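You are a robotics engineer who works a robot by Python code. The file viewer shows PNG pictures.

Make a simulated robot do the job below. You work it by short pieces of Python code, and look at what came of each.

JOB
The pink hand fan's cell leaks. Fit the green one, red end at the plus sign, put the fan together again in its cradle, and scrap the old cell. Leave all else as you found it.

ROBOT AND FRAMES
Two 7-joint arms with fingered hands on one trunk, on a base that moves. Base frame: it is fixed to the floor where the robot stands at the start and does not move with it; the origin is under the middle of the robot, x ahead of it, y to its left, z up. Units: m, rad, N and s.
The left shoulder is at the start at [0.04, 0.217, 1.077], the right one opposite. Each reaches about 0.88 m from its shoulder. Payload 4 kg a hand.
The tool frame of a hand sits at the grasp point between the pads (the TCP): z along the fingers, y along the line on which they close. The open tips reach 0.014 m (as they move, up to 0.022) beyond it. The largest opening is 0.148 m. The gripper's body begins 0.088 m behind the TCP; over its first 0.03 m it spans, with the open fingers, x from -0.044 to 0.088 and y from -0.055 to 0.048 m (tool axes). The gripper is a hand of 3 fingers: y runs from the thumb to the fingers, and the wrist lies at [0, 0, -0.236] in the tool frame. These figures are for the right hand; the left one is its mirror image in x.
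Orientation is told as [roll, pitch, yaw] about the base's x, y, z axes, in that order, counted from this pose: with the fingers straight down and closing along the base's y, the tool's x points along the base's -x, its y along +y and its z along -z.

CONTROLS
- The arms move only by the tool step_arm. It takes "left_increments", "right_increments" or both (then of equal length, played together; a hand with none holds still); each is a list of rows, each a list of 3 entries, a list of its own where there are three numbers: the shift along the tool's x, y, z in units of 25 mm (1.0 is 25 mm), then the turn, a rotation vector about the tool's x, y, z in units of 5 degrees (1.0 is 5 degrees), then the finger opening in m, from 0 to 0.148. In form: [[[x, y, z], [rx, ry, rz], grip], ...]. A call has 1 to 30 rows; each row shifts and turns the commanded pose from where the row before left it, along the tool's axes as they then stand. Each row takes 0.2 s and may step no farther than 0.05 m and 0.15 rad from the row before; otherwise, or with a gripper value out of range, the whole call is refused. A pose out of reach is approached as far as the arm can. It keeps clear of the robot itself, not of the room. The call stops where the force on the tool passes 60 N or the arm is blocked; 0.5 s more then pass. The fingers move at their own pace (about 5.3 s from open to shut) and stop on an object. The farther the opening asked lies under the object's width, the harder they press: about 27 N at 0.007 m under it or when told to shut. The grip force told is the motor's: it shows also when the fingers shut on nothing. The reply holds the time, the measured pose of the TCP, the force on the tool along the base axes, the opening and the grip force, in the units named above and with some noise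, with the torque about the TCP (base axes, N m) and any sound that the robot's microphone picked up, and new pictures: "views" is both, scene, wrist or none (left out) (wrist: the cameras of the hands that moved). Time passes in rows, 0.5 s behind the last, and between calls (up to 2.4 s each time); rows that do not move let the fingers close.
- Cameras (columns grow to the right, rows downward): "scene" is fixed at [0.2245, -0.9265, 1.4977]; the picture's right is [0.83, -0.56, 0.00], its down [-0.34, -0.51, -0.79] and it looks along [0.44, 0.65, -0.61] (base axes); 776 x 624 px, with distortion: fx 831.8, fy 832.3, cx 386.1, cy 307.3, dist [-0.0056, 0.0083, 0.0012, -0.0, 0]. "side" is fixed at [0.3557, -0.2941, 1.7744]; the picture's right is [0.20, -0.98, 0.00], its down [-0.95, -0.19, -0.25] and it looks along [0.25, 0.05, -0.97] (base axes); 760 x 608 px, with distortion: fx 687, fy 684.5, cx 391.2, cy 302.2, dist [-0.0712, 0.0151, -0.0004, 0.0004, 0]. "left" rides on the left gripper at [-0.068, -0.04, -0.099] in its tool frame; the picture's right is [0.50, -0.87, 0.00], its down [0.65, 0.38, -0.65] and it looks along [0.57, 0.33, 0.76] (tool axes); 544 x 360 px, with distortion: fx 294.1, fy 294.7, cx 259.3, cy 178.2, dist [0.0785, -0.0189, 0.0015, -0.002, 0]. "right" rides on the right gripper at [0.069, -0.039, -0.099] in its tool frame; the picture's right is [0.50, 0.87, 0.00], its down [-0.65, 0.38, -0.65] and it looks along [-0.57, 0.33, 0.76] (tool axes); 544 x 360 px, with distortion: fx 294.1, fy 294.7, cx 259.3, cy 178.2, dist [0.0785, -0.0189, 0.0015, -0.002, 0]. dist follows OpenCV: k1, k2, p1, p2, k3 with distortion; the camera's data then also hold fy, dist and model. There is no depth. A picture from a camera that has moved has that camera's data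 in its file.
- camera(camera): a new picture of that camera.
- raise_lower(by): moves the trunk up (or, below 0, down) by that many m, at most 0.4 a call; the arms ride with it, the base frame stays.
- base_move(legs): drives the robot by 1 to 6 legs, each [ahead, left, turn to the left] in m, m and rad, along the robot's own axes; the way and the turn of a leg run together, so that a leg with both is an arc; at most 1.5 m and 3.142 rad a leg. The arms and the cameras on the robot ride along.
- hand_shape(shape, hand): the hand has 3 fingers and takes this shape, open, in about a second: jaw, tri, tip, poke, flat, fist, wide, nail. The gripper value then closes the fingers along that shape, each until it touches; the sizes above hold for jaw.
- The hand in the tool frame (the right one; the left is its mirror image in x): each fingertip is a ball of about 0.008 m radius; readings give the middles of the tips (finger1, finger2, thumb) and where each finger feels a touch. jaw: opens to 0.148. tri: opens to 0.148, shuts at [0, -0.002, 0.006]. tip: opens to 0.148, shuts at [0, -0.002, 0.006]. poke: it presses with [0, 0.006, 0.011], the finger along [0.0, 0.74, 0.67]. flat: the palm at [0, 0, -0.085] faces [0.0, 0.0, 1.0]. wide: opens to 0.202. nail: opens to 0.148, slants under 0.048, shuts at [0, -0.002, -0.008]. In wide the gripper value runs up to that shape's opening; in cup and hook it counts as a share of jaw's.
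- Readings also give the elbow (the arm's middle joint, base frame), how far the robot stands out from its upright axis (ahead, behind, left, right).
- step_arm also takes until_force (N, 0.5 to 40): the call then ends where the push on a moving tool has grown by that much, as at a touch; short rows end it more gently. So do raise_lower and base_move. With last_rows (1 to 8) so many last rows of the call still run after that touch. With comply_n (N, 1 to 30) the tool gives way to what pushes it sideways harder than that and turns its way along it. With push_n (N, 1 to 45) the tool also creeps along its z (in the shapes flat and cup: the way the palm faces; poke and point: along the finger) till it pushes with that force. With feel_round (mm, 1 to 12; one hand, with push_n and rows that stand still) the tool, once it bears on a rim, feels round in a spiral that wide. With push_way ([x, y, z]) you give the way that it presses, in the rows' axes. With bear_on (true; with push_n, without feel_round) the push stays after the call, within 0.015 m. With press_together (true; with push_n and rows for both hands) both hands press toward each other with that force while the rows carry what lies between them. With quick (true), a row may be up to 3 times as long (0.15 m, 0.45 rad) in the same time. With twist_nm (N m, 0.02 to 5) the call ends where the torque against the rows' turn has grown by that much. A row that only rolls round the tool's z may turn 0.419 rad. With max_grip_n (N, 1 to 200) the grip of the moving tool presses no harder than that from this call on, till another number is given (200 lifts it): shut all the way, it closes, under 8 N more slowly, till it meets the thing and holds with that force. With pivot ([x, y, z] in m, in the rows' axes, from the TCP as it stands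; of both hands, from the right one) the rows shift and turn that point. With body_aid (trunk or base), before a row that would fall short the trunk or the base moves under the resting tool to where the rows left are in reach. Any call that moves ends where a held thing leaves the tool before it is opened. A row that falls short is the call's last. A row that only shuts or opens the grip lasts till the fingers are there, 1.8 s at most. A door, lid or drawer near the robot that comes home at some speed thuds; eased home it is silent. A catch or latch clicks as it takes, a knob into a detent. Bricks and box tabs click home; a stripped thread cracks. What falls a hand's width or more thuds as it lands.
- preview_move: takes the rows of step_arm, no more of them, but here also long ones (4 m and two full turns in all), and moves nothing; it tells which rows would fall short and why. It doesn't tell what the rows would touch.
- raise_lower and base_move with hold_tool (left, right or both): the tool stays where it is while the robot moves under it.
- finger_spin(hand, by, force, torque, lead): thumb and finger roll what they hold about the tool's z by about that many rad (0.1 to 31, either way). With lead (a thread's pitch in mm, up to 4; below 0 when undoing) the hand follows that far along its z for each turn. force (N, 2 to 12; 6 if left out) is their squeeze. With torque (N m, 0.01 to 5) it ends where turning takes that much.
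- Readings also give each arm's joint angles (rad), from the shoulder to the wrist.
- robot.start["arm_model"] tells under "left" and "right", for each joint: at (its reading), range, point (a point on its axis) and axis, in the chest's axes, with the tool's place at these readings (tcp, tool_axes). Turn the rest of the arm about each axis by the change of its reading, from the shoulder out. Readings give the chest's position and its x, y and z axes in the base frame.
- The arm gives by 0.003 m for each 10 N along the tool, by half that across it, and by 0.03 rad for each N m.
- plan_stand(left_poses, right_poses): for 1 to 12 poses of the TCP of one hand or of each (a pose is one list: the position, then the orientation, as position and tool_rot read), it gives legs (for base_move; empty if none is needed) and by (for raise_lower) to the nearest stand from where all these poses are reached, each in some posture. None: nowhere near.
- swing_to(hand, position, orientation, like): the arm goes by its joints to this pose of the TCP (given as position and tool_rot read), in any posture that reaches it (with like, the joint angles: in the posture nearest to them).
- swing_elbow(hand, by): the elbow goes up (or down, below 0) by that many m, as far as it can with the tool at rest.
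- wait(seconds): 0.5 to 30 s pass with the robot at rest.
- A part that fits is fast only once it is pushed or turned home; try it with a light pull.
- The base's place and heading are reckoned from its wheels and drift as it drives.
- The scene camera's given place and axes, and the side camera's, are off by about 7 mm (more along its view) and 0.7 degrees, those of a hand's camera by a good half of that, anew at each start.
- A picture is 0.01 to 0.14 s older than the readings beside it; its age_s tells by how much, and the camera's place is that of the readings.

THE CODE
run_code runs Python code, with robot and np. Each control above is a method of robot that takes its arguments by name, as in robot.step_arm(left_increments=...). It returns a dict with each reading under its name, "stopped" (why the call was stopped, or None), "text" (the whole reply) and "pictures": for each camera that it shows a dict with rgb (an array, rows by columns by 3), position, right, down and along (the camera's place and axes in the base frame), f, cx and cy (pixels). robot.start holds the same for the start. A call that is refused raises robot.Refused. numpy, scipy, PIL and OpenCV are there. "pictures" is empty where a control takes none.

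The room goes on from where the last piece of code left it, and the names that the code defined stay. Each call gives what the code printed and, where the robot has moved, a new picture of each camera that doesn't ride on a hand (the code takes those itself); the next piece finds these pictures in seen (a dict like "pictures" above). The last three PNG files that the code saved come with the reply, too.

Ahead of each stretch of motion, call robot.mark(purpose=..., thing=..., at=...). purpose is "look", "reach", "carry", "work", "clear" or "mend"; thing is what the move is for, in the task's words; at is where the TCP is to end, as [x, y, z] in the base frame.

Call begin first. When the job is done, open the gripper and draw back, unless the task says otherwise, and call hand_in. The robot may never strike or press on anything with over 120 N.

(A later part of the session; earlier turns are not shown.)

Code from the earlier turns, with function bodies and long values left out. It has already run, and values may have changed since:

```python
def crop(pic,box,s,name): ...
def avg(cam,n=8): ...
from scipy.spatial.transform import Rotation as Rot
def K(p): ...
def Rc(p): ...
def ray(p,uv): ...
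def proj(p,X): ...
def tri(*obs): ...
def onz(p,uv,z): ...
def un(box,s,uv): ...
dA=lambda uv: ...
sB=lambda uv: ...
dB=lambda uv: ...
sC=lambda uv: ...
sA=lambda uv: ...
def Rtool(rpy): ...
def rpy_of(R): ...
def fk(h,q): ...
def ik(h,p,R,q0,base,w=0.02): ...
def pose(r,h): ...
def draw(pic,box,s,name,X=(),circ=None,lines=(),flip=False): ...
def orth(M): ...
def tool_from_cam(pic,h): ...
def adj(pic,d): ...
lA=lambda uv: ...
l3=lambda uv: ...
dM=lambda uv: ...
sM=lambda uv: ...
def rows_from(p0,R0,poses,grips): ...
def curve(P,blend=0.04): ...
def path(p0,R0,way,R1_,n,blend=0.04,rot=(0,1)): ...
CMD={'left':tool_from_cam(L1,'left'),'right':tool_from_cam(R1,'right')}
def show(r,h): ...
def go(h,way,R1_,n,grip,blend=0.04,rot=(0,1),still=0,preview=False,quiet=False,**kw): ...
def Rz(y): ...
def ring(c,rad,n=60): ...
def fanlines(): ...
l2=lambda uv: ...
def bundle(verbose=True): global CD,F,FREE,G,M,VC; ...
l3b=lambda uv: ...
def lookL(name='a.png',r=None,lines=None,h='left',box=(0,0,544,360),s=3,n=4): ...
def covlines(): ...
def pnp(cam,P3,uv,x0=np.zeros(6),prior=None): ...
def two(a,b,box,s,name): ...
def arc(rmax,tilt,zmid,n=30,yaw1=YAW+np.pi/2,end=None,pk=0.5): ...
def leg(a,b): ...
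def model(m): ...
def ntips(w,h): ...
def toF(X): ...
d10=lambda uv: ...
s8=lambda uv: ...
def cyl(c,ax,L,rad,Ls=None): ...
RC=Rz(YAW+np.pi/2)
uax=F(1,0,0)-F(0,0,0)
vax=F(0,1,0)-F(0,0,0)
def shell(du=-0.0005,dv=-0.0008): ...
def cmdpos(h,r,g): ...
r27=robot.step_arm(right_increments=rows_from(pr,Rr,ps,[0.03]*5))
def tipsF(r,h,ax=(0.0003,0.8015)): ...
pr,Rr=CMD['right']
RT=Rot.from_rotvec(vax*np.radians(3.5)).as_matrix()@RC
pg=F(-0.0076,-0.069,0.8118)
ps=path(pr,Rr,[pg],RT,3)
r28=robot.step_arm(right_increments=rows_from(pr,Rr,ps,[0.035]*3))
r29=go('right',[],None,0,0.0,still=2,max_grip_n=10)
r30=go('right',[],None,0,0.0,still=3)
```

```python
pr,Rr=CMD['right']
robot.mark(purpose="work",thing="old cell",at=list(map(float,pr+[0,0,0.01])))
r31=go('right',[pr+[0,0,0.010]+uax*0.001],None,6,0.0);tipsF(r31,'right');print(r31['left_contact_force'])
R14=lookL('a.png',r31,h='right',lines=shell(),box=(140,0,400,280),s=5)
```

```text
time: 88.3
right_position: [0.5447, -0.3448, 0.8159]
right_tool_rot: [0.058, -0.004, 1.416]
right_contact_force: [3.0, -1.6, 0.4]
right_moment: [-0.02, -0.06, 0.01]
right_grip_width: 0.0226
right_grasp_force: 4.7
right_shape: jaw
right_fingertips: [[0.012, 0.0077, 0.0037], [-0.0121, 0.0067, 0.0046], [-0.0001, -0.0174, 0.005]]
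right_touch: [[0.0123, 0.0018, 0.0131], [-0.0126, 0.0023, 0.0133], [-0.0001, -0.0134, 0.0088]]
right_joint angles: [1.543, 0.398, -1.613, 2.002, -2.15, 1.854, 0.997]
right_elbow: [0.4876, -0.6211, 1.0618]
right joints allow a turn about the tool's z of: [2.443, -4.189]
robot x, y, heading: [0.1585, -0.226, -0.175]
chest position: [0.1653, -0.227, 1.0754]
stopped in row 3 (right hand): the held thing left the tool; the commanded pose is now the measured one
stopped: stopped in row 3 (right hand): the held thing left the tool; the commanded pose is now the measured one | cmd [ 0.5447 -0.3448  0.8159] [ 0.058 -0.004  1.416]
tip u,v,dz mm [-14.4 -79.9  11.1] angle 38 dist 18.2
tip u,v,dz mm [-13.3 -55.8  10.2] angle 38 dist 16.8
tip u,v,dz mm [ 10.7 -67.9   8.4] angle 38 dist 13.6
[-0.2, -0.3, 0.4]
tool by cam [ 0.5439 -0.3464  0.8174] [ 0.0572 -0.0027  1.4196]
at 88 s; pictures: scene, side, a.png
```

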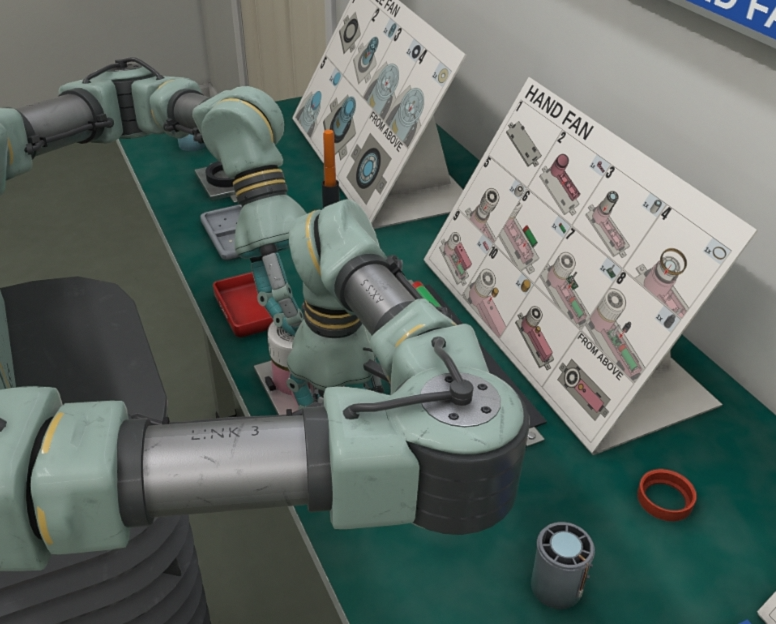

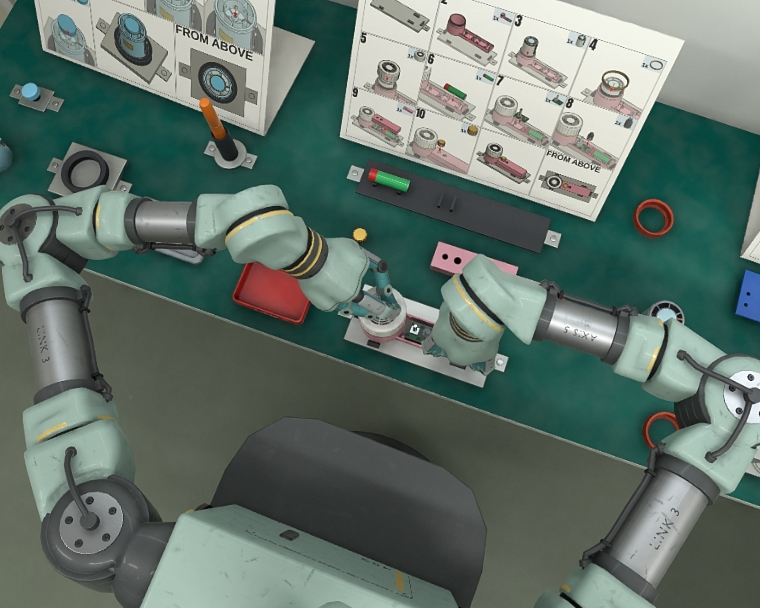

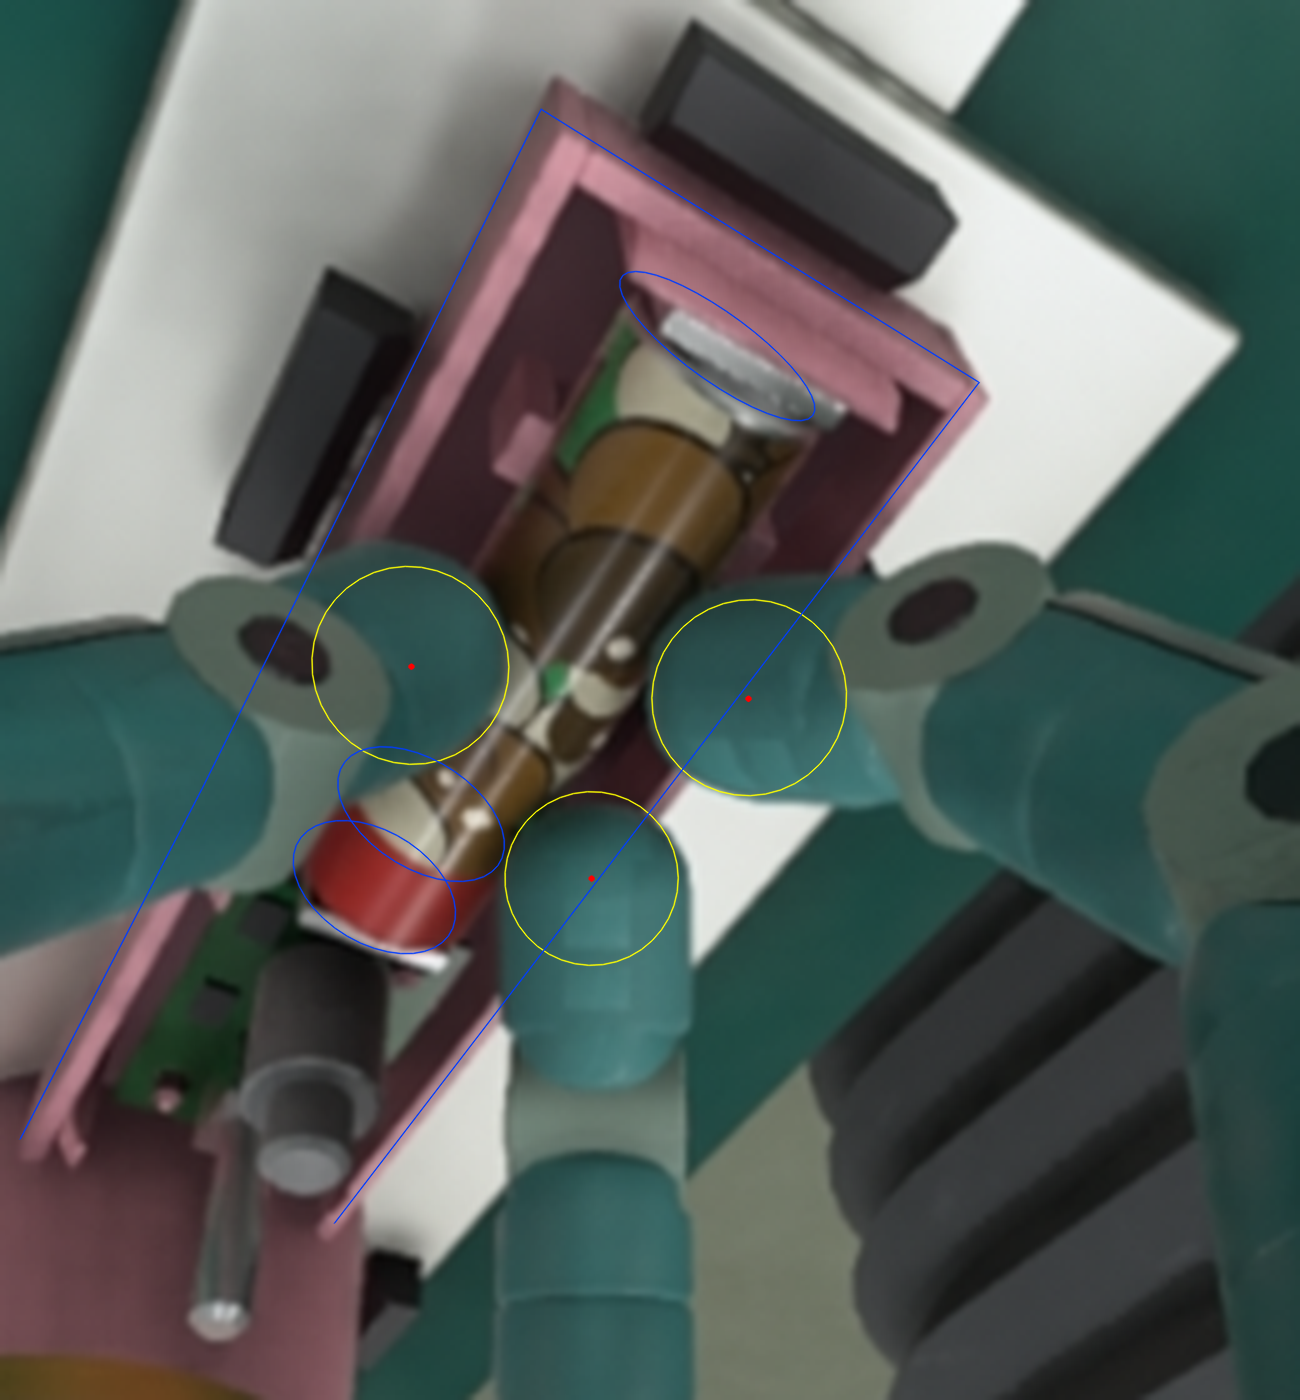

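```python
Rl=pose(r31,'left')[1]
robot.mark(purpose="mend",thing="old cell",at=list(map(float,F(-0.005,-0.069,0.812))))
r32=robot.step_arm(left_increments=[[[0,0,0],[0,0,0],0.0]]*3,push_n=14,push_way=list(map(float,Rl.T@np.array([0,0,-1.]))),bear_on=True);show(r32,'left')
pr=cmdpos('right',r32,0.0);Rr=pose(r32,'right')[1];print(pr)
RT=Rot.from_rotvec(vax*np.radians(9.5)).as_matrix()@RC
pg=F(-0.0048,-0.069,0.8122)
ps=path(pr,Rr,[pg+[0,0,0.007]],RT,4)+[(pg+[0,0,dz],RT) for dz in (0.005,0.0025,0.001,0)]
r33=robot.step_arm(right_increments=rows_from(pr,Rr,ps,[0.029]*len(ps)));CMD['right']=ps[-1];show(r33,'right');tipsF(r33,'right');print(r33['left_contact_force'])
R15=lookL('a.png',r33,h='right',lines=shell(),box=(140,0,400,280),s=5)
```

```text
time: 89.5
left_position: [0.5701, -0.2366, 0.8769]
left_tool_rot: [-0.032, 0.69, 1.402]
left_contact_force: [1.7, -1.9, 13.3]
left_mean force: [0.46, -0.86, 11.29]
left_still pressing with: 14
left_moment: [-0.07, -0.05, -0.01]
left_grip_width: 0.0026
left_grasp_force: 21.8
left_shape: jaw
left_fingertips: [[0.0018, 0.007, 0.0038], [0.0087, 0.0, 0.0049], [-0.0001, -0.0026, 0.002]]
left_touch: [-, -, [0.0, -0.0007, 0.0063]]
left_joint angles: [1.264, 0.831, -1.227, 2.196, -1.901, 1.302, 0.951]
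left_elbow: [0.5341, 0.1802, 1.0055]
left joints allow a turn about the tool's z of: [4.014, -2.793]
robot x, y, heading: [0.1585, -0.226, -0.175]
chest position: [0.1651, -0.2277, 1.0764]
stopped: None | cmd [ 0.5698 -0.2351  0.8721] [-0.013  0.676  1.419]
[ 0.5434 -0.3455  0.8156]
time: 91.7
right_position: [0.5471, -0.347, 0.8164]
right_tool_rot: [0.161, -0.003, 1.421]
right_contact_force: [-0.1, -0.7, 7.7]
right_moment: [-0.06, -0.18, 0.01]
right_grip_width: 0.0277
right_grasp_force: 0.0
right_shape: jaw
right_fingertips: [[0.0186, 0.0109, 0.0064], [-0.0188, 0.0113, 0.0061], [-0.0002, -0.0197, 0.0045]]
right_touch: [-, -, [0.0002, -0.0226, 0.0113]]
right_joint angles: [1.536, 0.386, -1.611, 1.895, -2.058, 1.871, 0.885]
right_elbow: [0.4849, -0.6158, 1.0638]
right joints allow a turn about the tool's z of: [2.618, -3.84]
robot x, y, heading: [0.1585, -0.226, -0.175]
chest position: [0.1629, -0.2272, 1.0767]
stopped: None | cmd [ 0.5458 -0.3461  0.8122] [0.1658 0.     1.4221]
tip u,v,dz mm [-15.5 -88.3  10.3] angle 34 dist 18.6
tip u,v,dz mm [-15.8 -50.9  10.7] angle 34 dist 19.1
tip u,v,dz mm [ 15.  -69.5   7.3] angle 26 dist 16.7
[2.4, -2.5, 14.1]
tool by cam [ 0.5462 -0.347   0.8174] [ 0.1584 -0.0043  1.4238]
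at 92 s; pictures: scene, side, a.png
```

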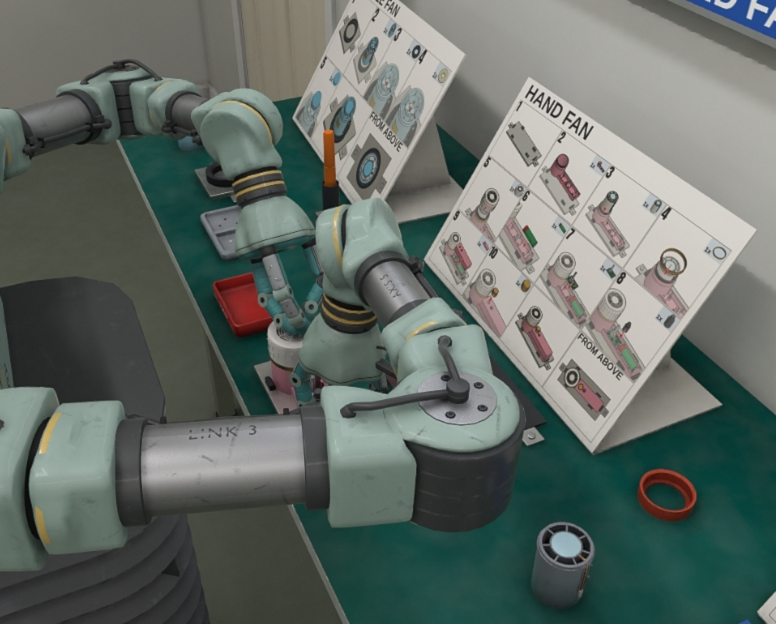

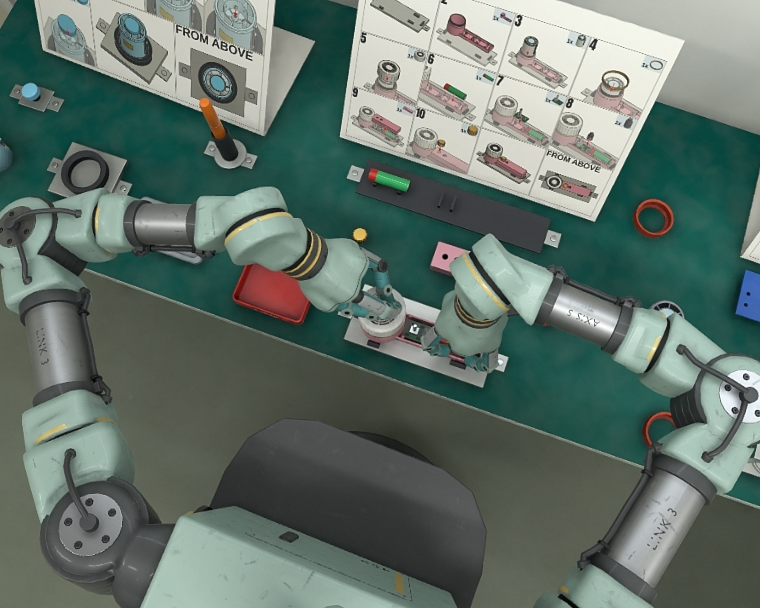

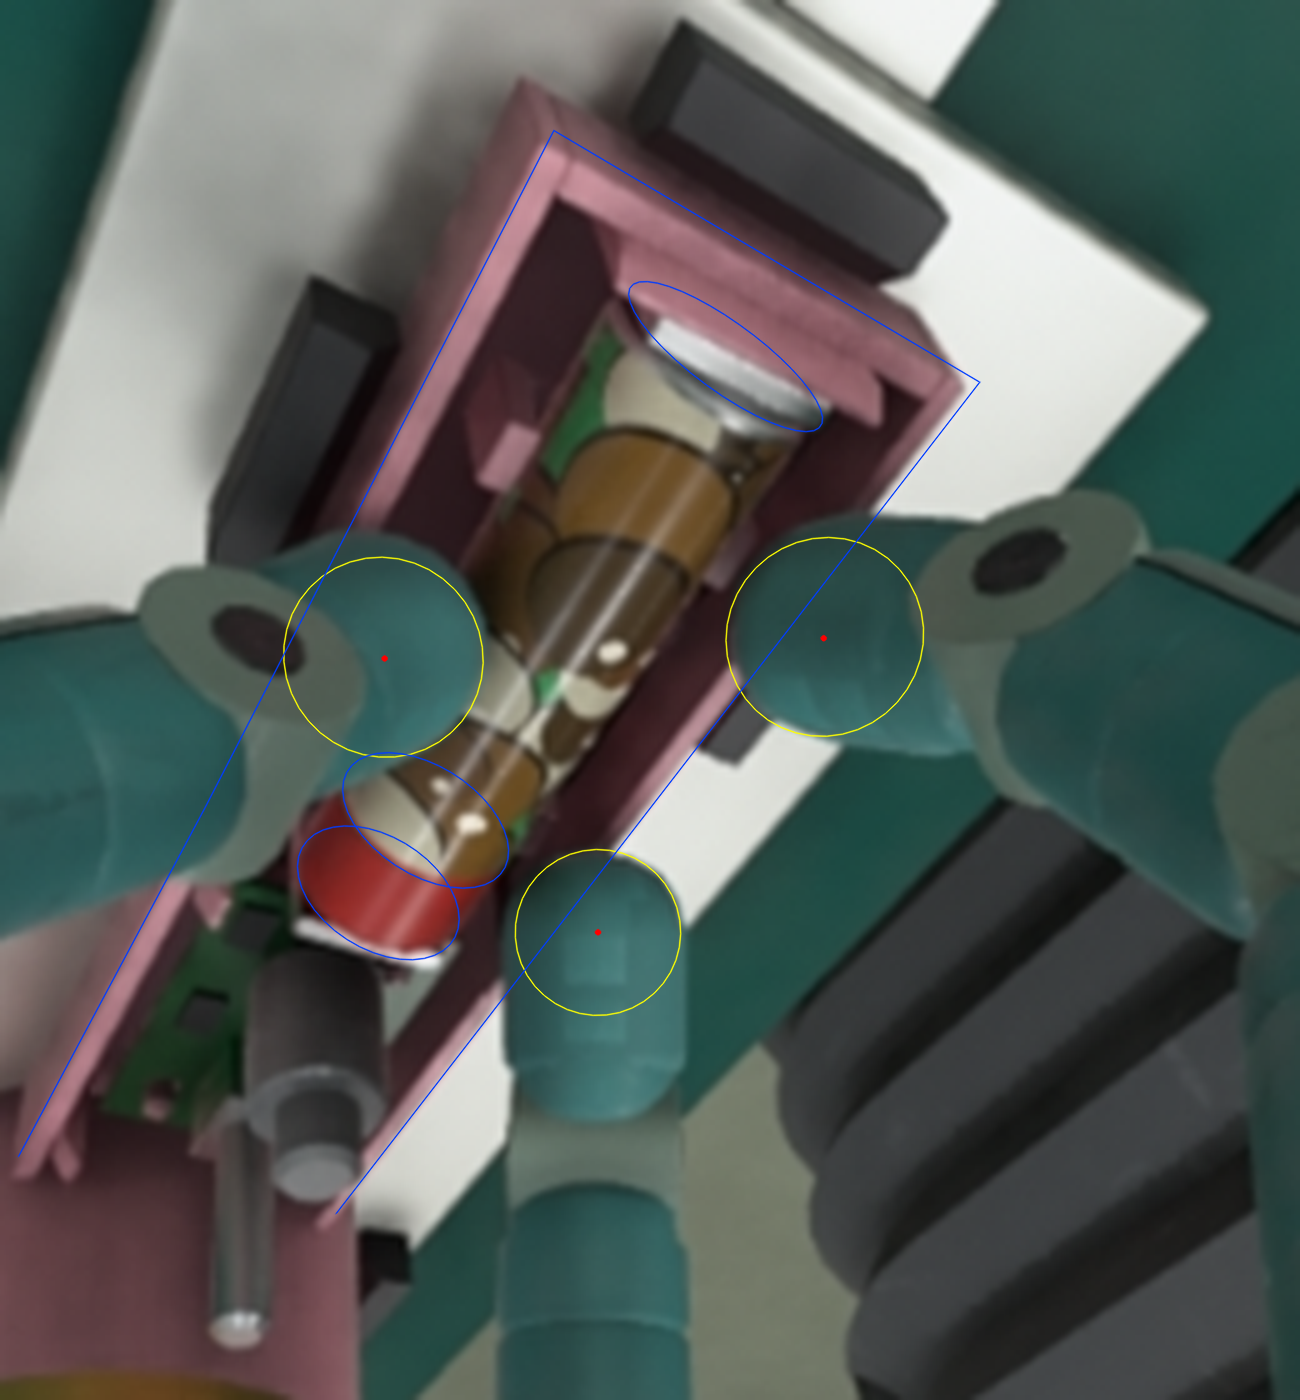

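```python
def touchF(r,h,ax=(0.0003,0.8015)):
    import re
    p,R=pose(r,h)
    l=[x for x in r['text'].split('\n') if x.startswith(h+'_touch')]
    if l:
        for t in eval(re.sub(r'(?<=[\[ ])-(?=[,\]])','None',l[0].split(':',1)[1].strip())):
            if t:
                f=toF(p+R@np.array(t));print('  touch',np.round(1000*np.array([f[0]-ax[0],f[1],f[2]-ax[1]]),1))
pr,Rr=CMD['right']
ps=[(pr-uax*d,Rr) for d in (0.001,0.002,0.0025,0.0025,0.0025)]
r34=robot.step_arm(right_increments=rows_from(pr,Rr,ps,[0.029,0.029,0,0,0]),max_grip_n=10);CMD['right']=ps[-1];show(r34,'right');tipsF(r34,'right');touchF(r34,'right');print(r34['left_contact_force'])
R16=lookL('a.png',r34,h='right',lines=shell(),box=(140,0,400,280),s=5)
```

```text
time: 94.5
right_position: [0.5443, -0.3463, 0.8162]
right_tool_rot: [0.161, -0.005, 1.422]
right_contact_force: [0.4, 1.4, 7.3]
right_mean force: [0.57, 0.4, 6.71]
right_moment: [-0.03, -0.1, 0.02]
right_grip_width: 0.0143
right_grasp_force: 5.3
right_shape: jaw
right_fingertips: [[0.0055, 0.004, 0.006], [-0.0068, 0.0047, 0.0056], [0.0, -0.0213, 0.0045]]
right_touch: [-, -, [0.0, -0.0182, 0.0084]]
right_joint angles: [1.534, 0.387, -1.609, 1.904, -2.058, 1.871, 0.892]
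right_elbow: [0.4855, -0.6181, 1.0606]
right joints allow a turn about the tool's z of: [2.618, -4.014]
robot x, y, heading: [0.1585, -0.226, -0.175]
chest position: [0.1632, -0.2275, 1.0766]
stopped: None | cmd [ 0.5433 -0.3457  0.8122] [0.1658 0.     1.4221]
tip u,v,dz mm [-11.5 -74.9   9.4] angle 39 dist 14.8
tip u,v,dz mm [-12.1 -62.6  10. ] angle 39 dist 15.7
tip u,v,dz mm [ 13.7 -69.4   6.8] angle 26 dist 15.4
  touch [ 10.1 -69.4   3.5]
[1.9, -3.3, 11.3]
tool by cam [ 0.5456 -0.3466  0.8165] [ 0.1618 -0.0025  1.4241]
at 95 s; pictures: scene, side, a.png
```

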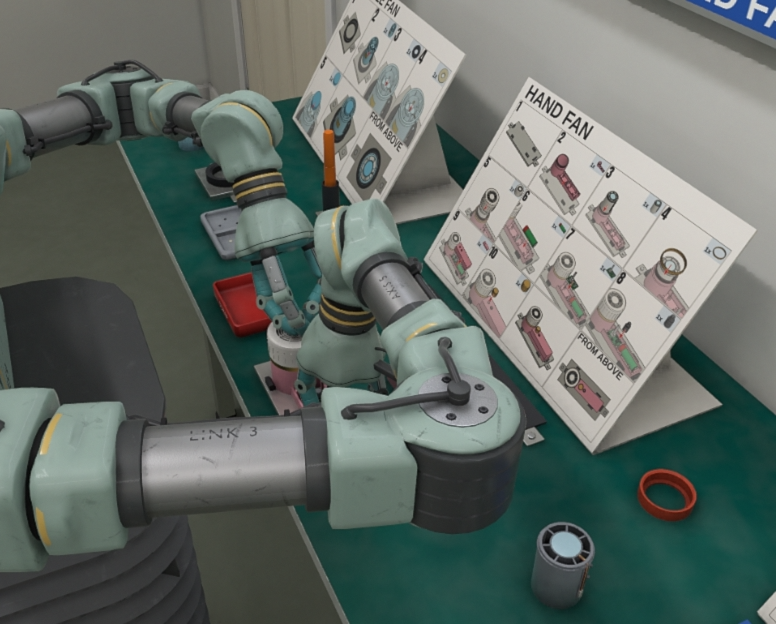

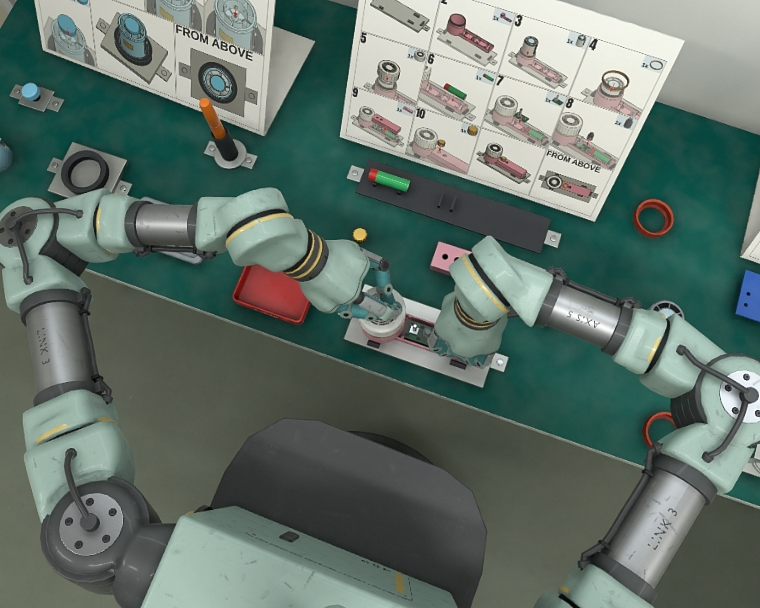

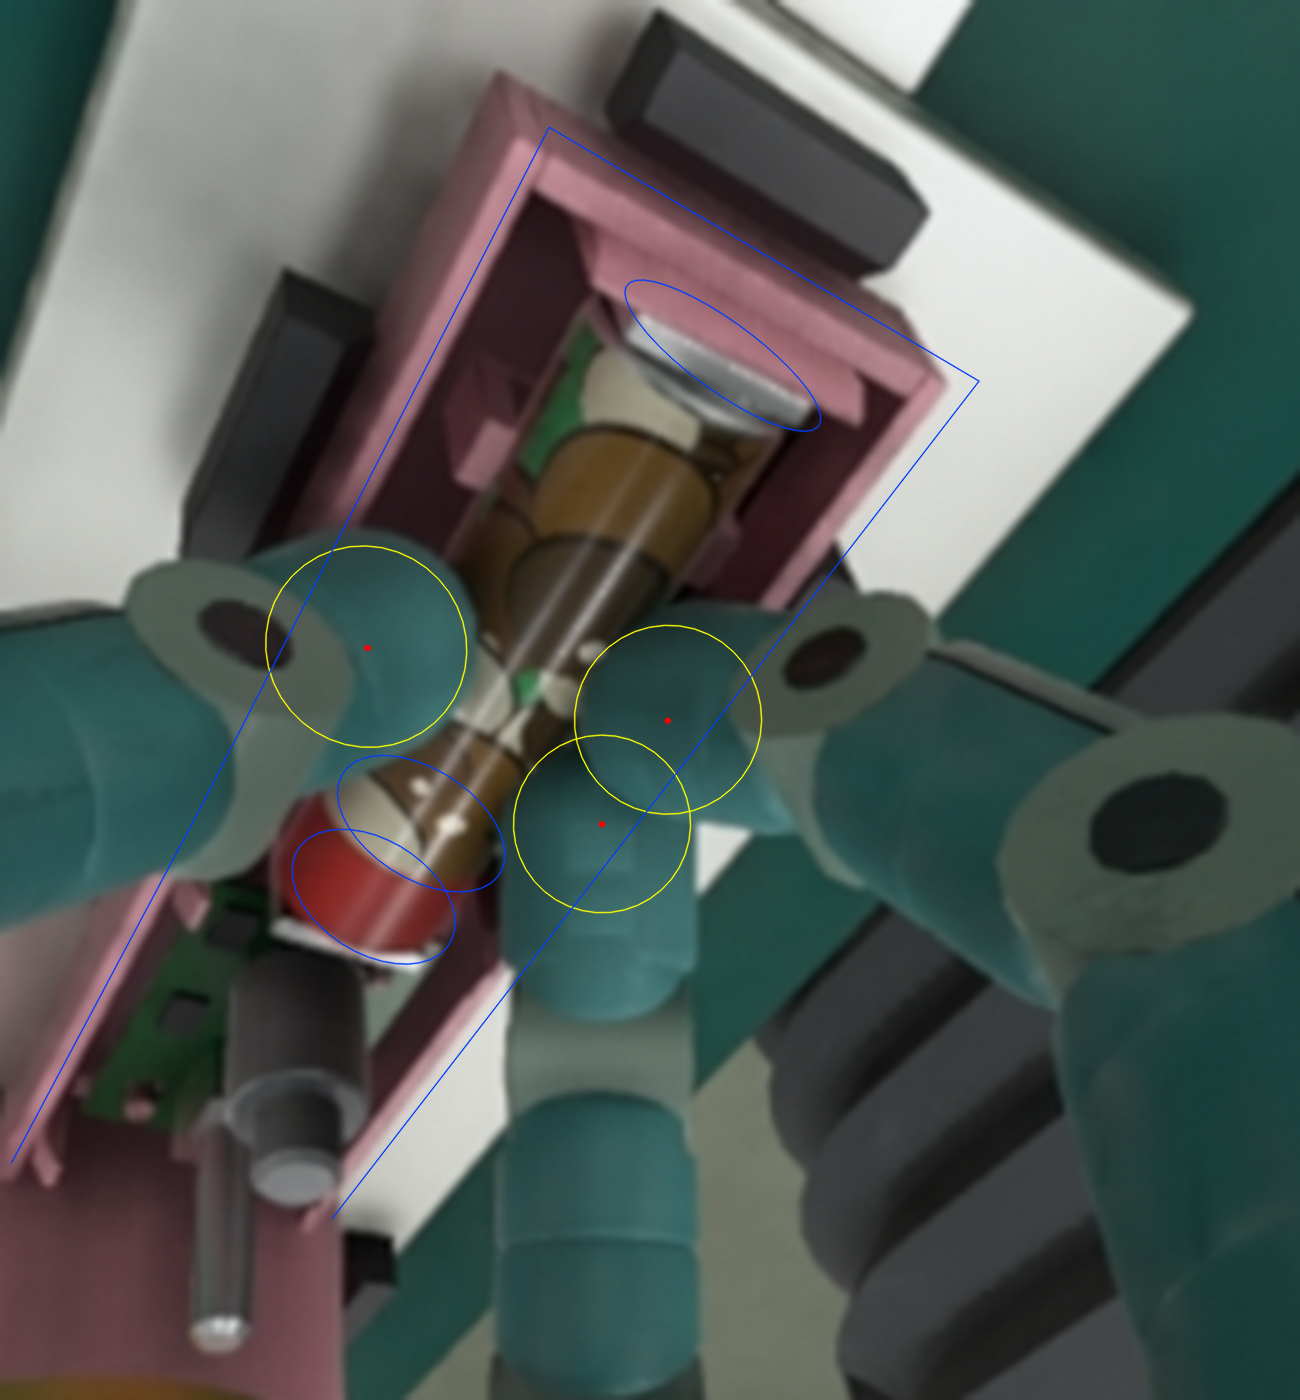

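```python
pr,Rr=CMD['right']
robot.mark(purpose="work",thing="old cell",at=list(map(float,pr+[0,0,0.014])))
ps=[(pr+uax*d+[0,0,dz],Rr) for d,dz in ((0.001,0),(0.002,0.0005),(0.002,0.002),(0.002,0.004),(0.002,0.006),(0.002,0.0085),(0.002,0.0115),(0.002,0.014))]
r35=robot.step_arm(right_increments=rows_from(pr,Rr,ps,[0]*len(ps)));CMD['right']=ps[-1] if not r35['stopped'] else pose(r35,'right');show(r35,'right');tipsF(r35,'right');touchF(r35,'right');print(r35['left_contact_force'])
R17=lookL('a.png',r35,h='right',lines=shell(),box=(140,0,400,280),s=5)
```

```text
time: 96.2
right_position: [0.5443, -0.3461, 0.8153]
right_tool_rot: [0.166, -0.001, 1.422]
right_contact_force: [-2.4, 0.1, 1.1]
right_moment: [-0.04, 0.0, -0.01]
right_grip_width: 0.014
right_grasp_force: 5.9
right_shape: jaw
right_fingertips: [[0.0058, 0.0052, 0.0062], [-0.0068, 0.0047, 0.0056], [0.0003, -0.0194, 0.0053]]
right_touch: [-, -, [0.0003, -0.0167, 0.0083]]
right_joint angles: [1.536, 0.384, -1.611, 1.895, -2.053, 1.873, 0.885]
right_elbow: [0.4892, -0.6135, 1.0654]
right joints allow a turn about the tool's z of: [2.618, -3.84]
robot x, y, heading: [0.1585, -0.226, -0.175]
chest position: [0.1631, -0.2275, 1.0766]
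stopped in row 3 (left hand): the held thing left the tool; the commanded pose is now the measured one
stopped: stopped in row 3 (left hand): the held thing left the tool; the commanded pose is now the measured one | cmd [ 0.5443 -0.3461  0.8153] [ 0.166 -0.001  1.422]
tip u,v,dz mm [-12.7 -75.1   8.5] angle 34 dist 15.3
tip u,v,dz mm [-12.1 -62.5   9.1] angle 37 dist 15.2
tip u,v,dz mm [ 11.7 -69.6   5.4] angle 25 dist 12.8
  touch [  8.5 -69.6   2.9]
[2.7, -1.9, 16.3]
tool by cam [ 0.5458 -0.3465  0.8159] [ 0.1656 -0.0007  1.4237]
at 96 s; pictures: scene, side, a.png
```

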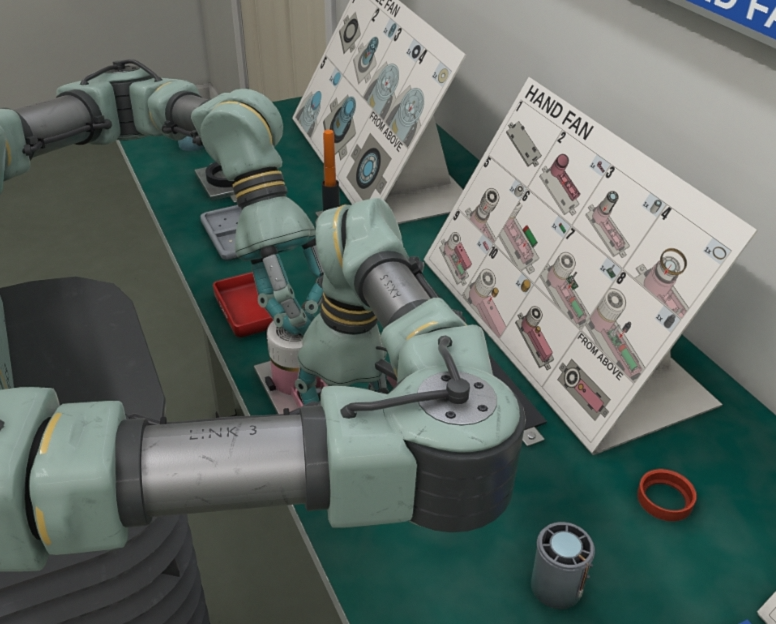

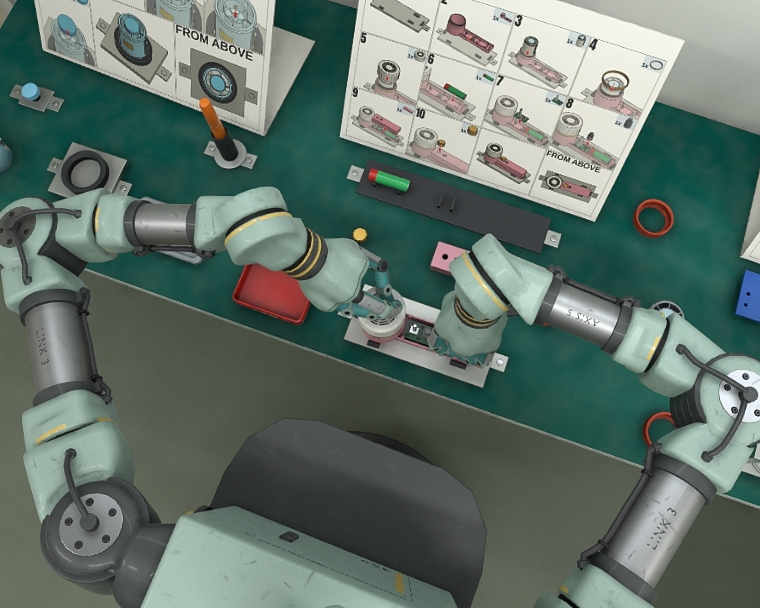

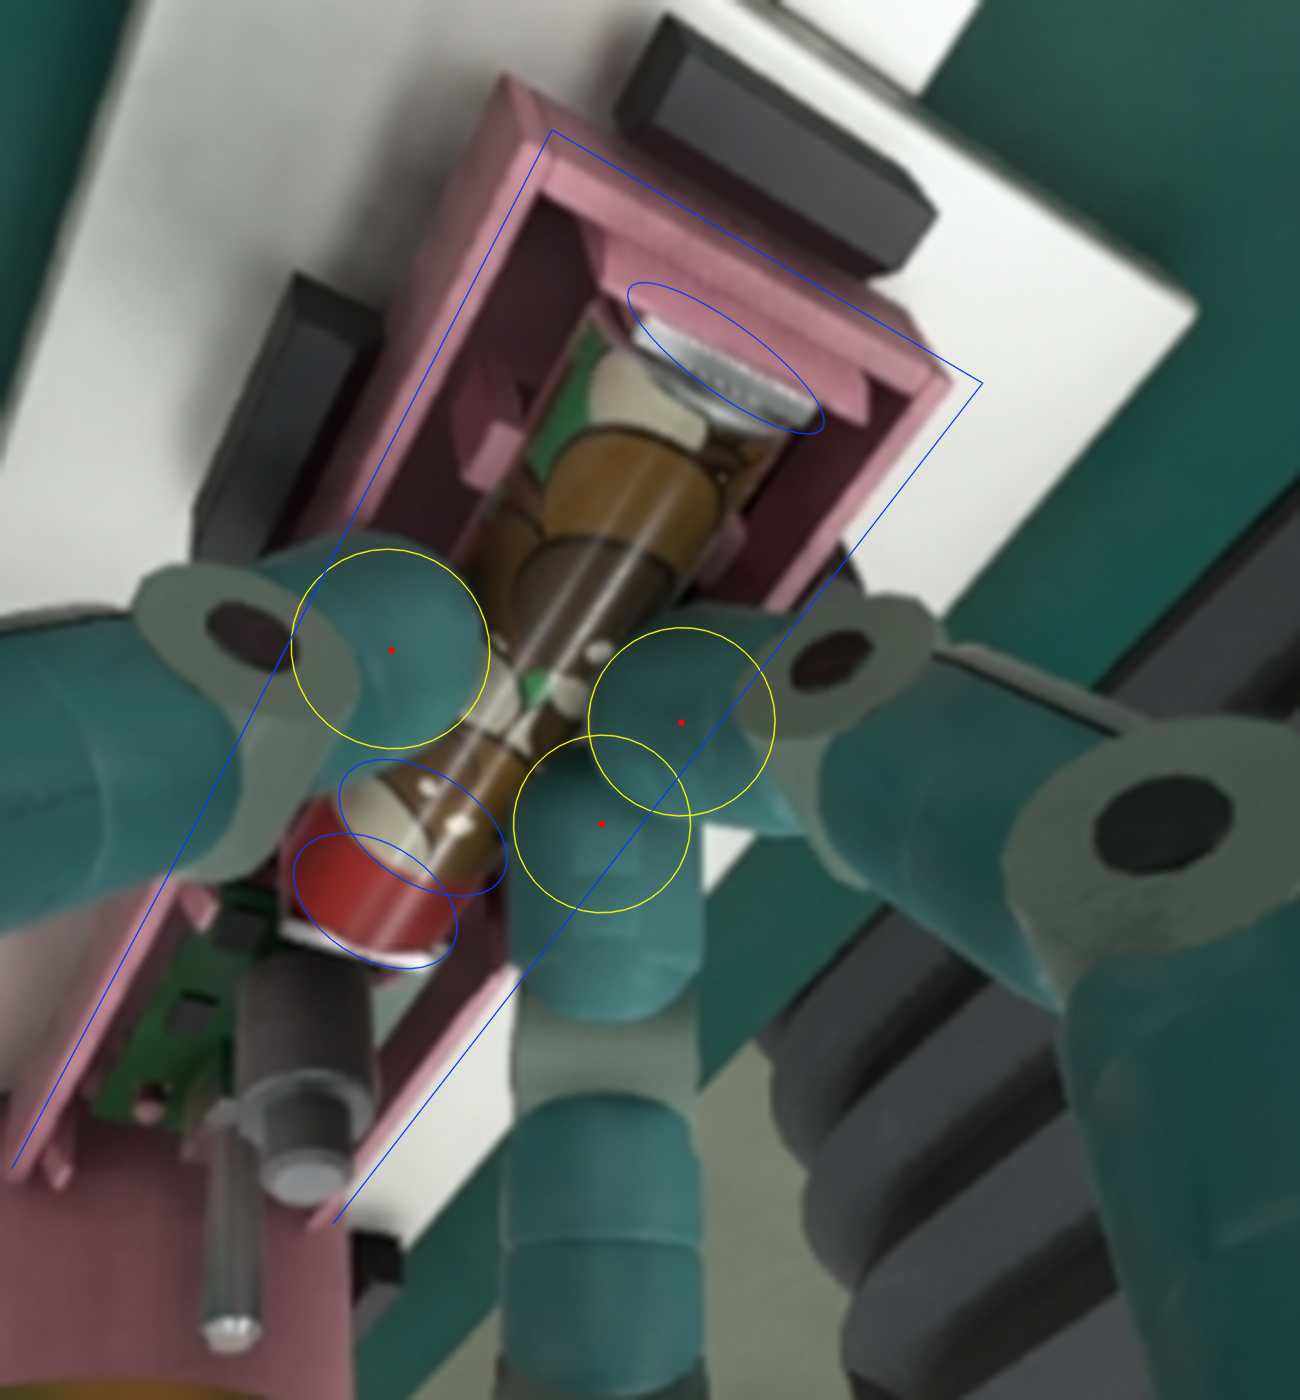

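```python
print([l for l in r35['text'].split('\n') if l.startswith('left')])
pr=cmdpos('right',r35,0.0);Rr=pose(r35,'right')[1];print(pr)
ps=[(pr+uax*d+[0,0,dz],Rr) for d,dz in ((-0.0005,0.001),(-0.001,0.0025),(-0.001,0.0045),(-0.001,0.007),(-0.001,0.0095),(-0.001,0.012))]
r36=robot.step_arm(right_increments=rows_from(pr,Rr,ps,[0]*len(ps)));CMD['right']=ps[-1] if not r36['stopped'] else pose(r36,'right');show(r36,'right');tipsF(r36,'right');touchF(r36,'right');print(r36['left_contact_force'])
R18=lookL('a.png',r36,h='right',lines=shell(),box=(140,0,400,280),s=5)
```

```text
['left_position: [0.571, -0.2352, 0.876]', 'left_tool_rot: [-0.035, 0.69, 1.402]', 'left_contact_force: [2.7, -1.9, 16.3]', 'left_still pressing with: 14', 'left_moment: [-0.09, -0.03, -0.01]', 'left_grip_width: 0.0039', 'left_grasp_force: 21.9', 'left_shape: jaw', 'left_fingertips: [[0.0061, 0.0076, -0.0003], [0.0103, -0.0024, 0.0054], [0.0003, -0.0024, 0.0012]]', 'left_touch: [-, -, [-0.0007, -0.0013, 0.0064]]', 'left_joint angles: [1.26, 0.833, -1.227, 2.192, -1.902, 1.299, 0.946]', 'left_elbow: [0.5345, 0.1817, 1.0033]']
[ 0.5451 -0.3459  0.8158]
time: 97.8
right_position: [0.5431, -0.3465, 0.8267]
right_tool_rot: [0.166, -0.001, 1.421]
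right_contact_force: [-0.3, -0.1, 0.2]
right_moment: [-0.01, 0.04, 0.01]
right_grip_width: 0.0043
right_grasp_force: 0.1
right_shape: jaw
right_fingertips: [[0.0069, 0.0019, 0.0074], [-0.0076, 0.0016, 0.0068], [0.0006, -0.0149, 0.0052]]
right_joint angles: [1.555, 0.387, -1.599, 1.908, -2.039, 1.887, 0.888]
right_elbow: [0.4854, -0.6161, 1.0711]
right joints allow a turn about the tool's z of: [2.618, -3.84]
robot x, y, heading: [0.1585, -0.226, -0.175]
chest position: [0.1638, -0.2286, 1.0759]
stopped in row 6 (right hand): the held thing left the tool; the commanded pose is now the measured one
stopped: stopped in row 6 (right hand): the held thing left the tool; the commanded pose is now the measured one | cmd [ 0.5431 -0.3465  0.8267] [ 0.166 -0.001  1.421]
tip u,v,dz mm [-10.8 -76.7  18.2] angle 59 dist 21.2
tip u,v,dz mm [-10.4 -62.2  18.8] angle 61 dist 21.5
tip u,v,dz mm [  6.1 -70.4  17.6] angle 71 dist 18.6
[3.2, -4.7, 12.7]
tool by cam [ 0.5443 -0.3462  0.8282] [ 0.1655 -0.0014  1.4237]
at 100 s; pictures: scene, side, a.png
```

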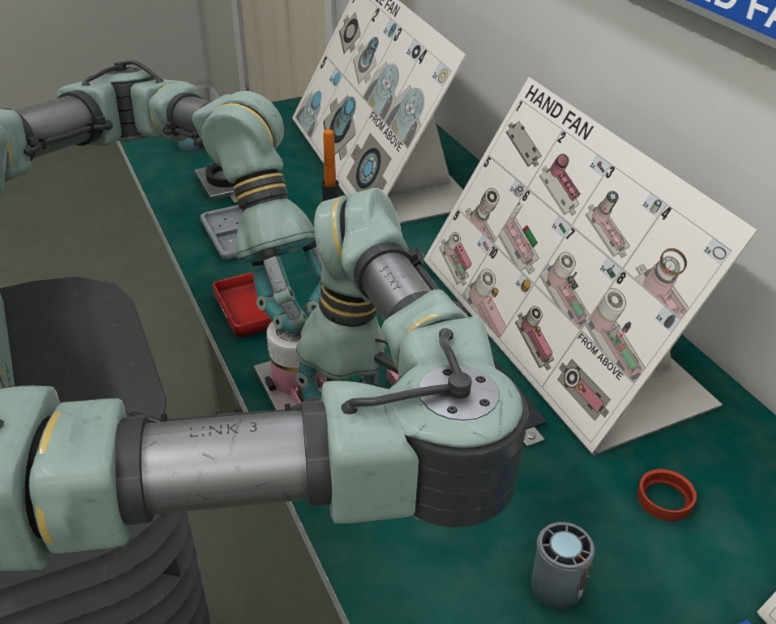

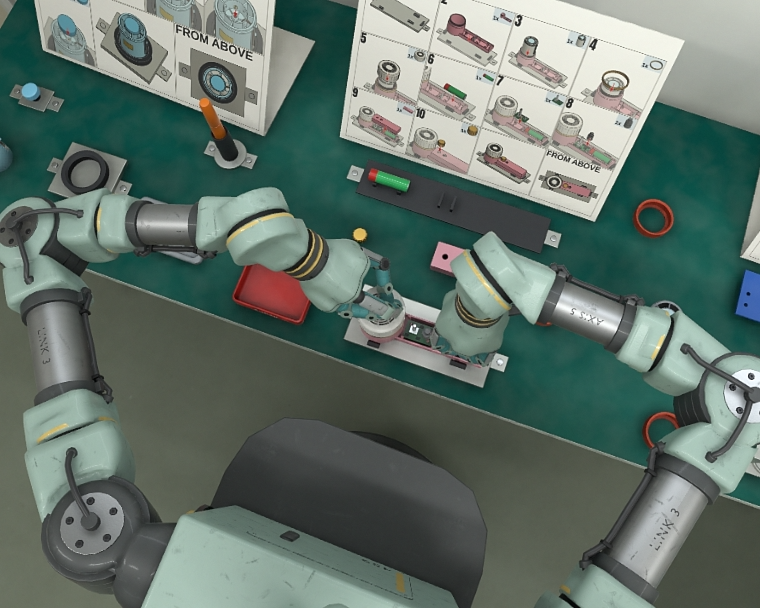

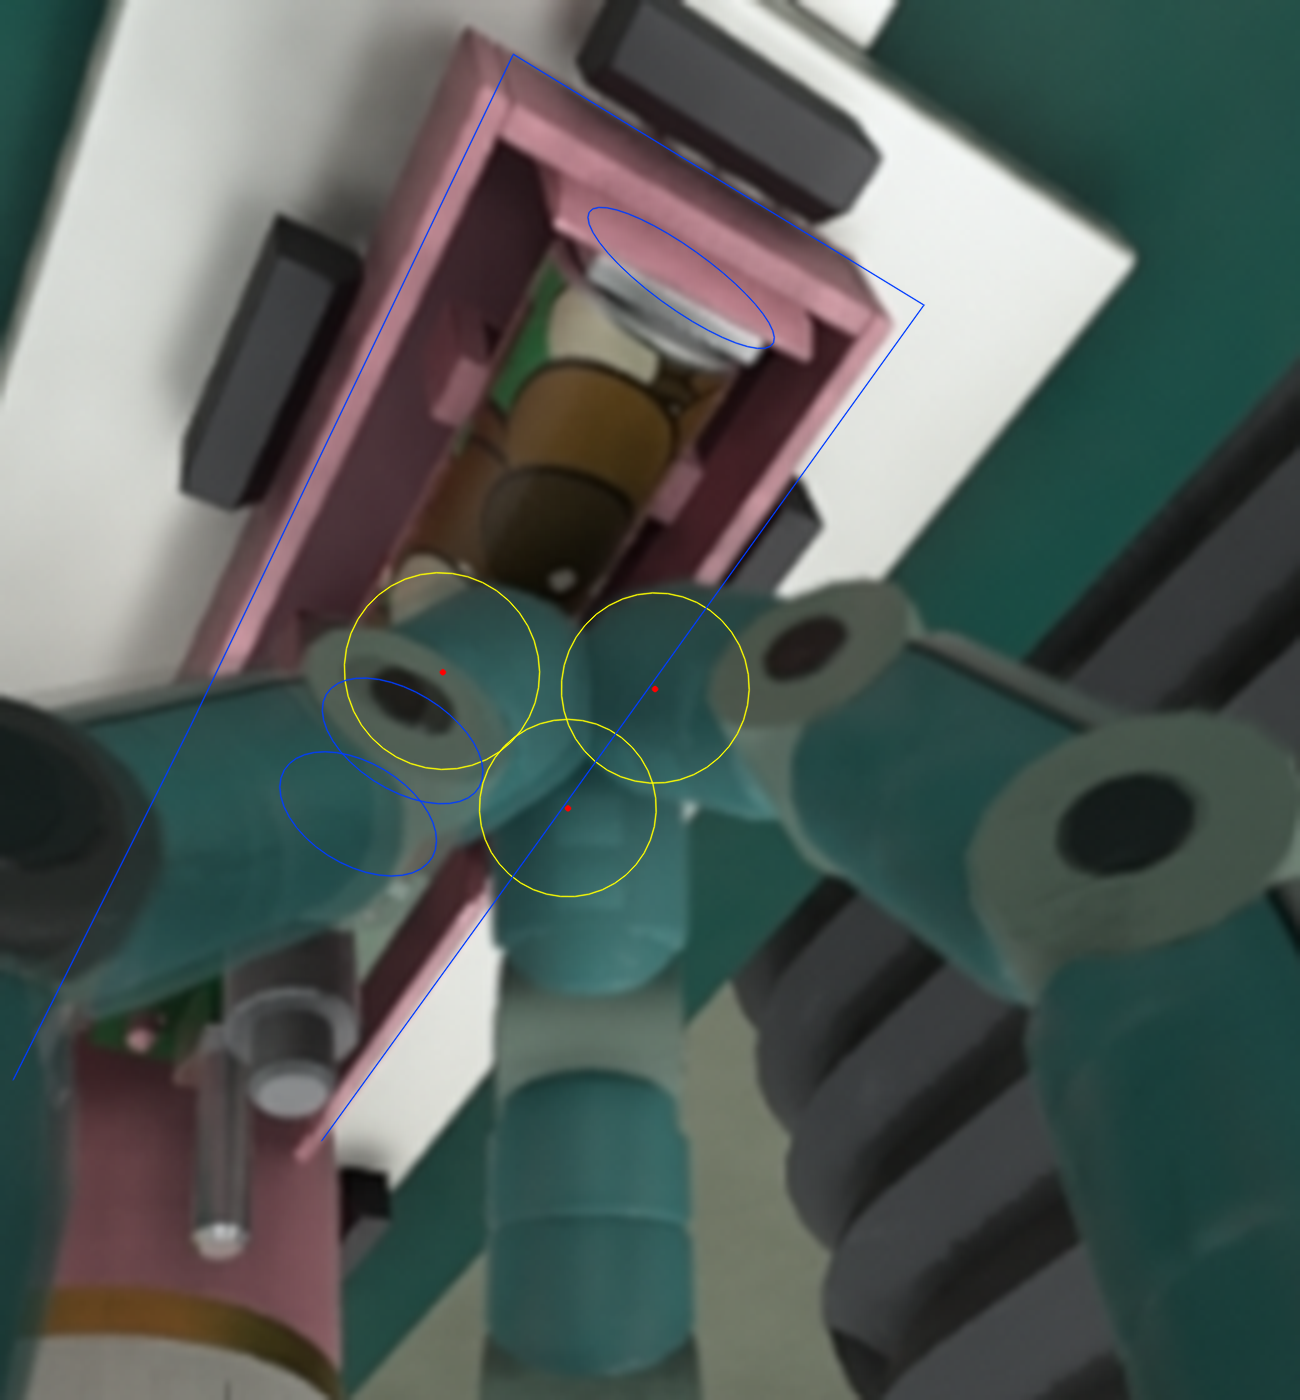

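```python
robot.mark(purpose="mend",thing="old cell",at=list(map(float,F(-0.006,-0.069,0.812))))
r37=robot.hand_shape(shape='nail',hand='right');print(r37['text'])
R19=lookL('a.png',r37,h='right',lines=shell())
```

```text
time: 101.9
left_position: [0.5719, -0.2375, 0.8724]
left_tool_rot: [-0.03, 0.688, 1.403]
left_contact_force: [2.4, -4.2, 13.2]
left_still pressing with: 14
left_moment: [-0.02, 0.0, -0.02]
left_grip_width: 0.0138
left_grasp_force: 22.0
left_shape: jaw
left_fingertips: [[0.0059, 0.0079, -0.0034], [0.01, -0.0028, 0.0022], [-0.0001, -0.002, -0.0025]]
left_touch: [-, -, [0.0012, -0.0014, 0.0034]]
left_joint angles: [1.257, 0.831, -1.23, 2.192, -1.906, 1.297, 0.949]
left_elbow: [0.5321, 0.1854, 1.0043]
right_position: [0.5432, -0.3463, 0.8266]
right_tool_rot: [0.166, -0.001, 1.421]
right_contact_force: [0.9, 0.6, -0.4]
right_moment: [0.01, -0.02, 0.0]
right_grip_width: 0.1375
right_grasp_force: 0.0
right_shape: nail
right_fingertips: [[0.0691, 0.0384, 0.0082], [-0.069, 0.0385, 0.0074], [0.0, -0.0773, 0.0076]]
right_joint angles: [1.555, 0.387, -1.599, 1.906, -2.039, 1.887, 0.887]
right_elbow: [0.4854, -0.6161, 1.0711]
trunk travel left (down, up): [-0.247, 0.259]
robot x, y, heading: [0.1585, -0.226, -0.175]
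stands out: [0.495, 0.276, 0.539, 0.383]
chest position: [0.1637, -0.2285, 1.0759]
chest axes: [[0.9849, -0.173, -0.004], [0.173, 0.9849, 0.0001], [0.0039, -0.0007, 1.0]]
tool by cam [ 0.5443 -0.3462  0.8282] [ 0.1654 -0.0013  1.4236]
at 104 s; pictures: scene, side, a.png
```

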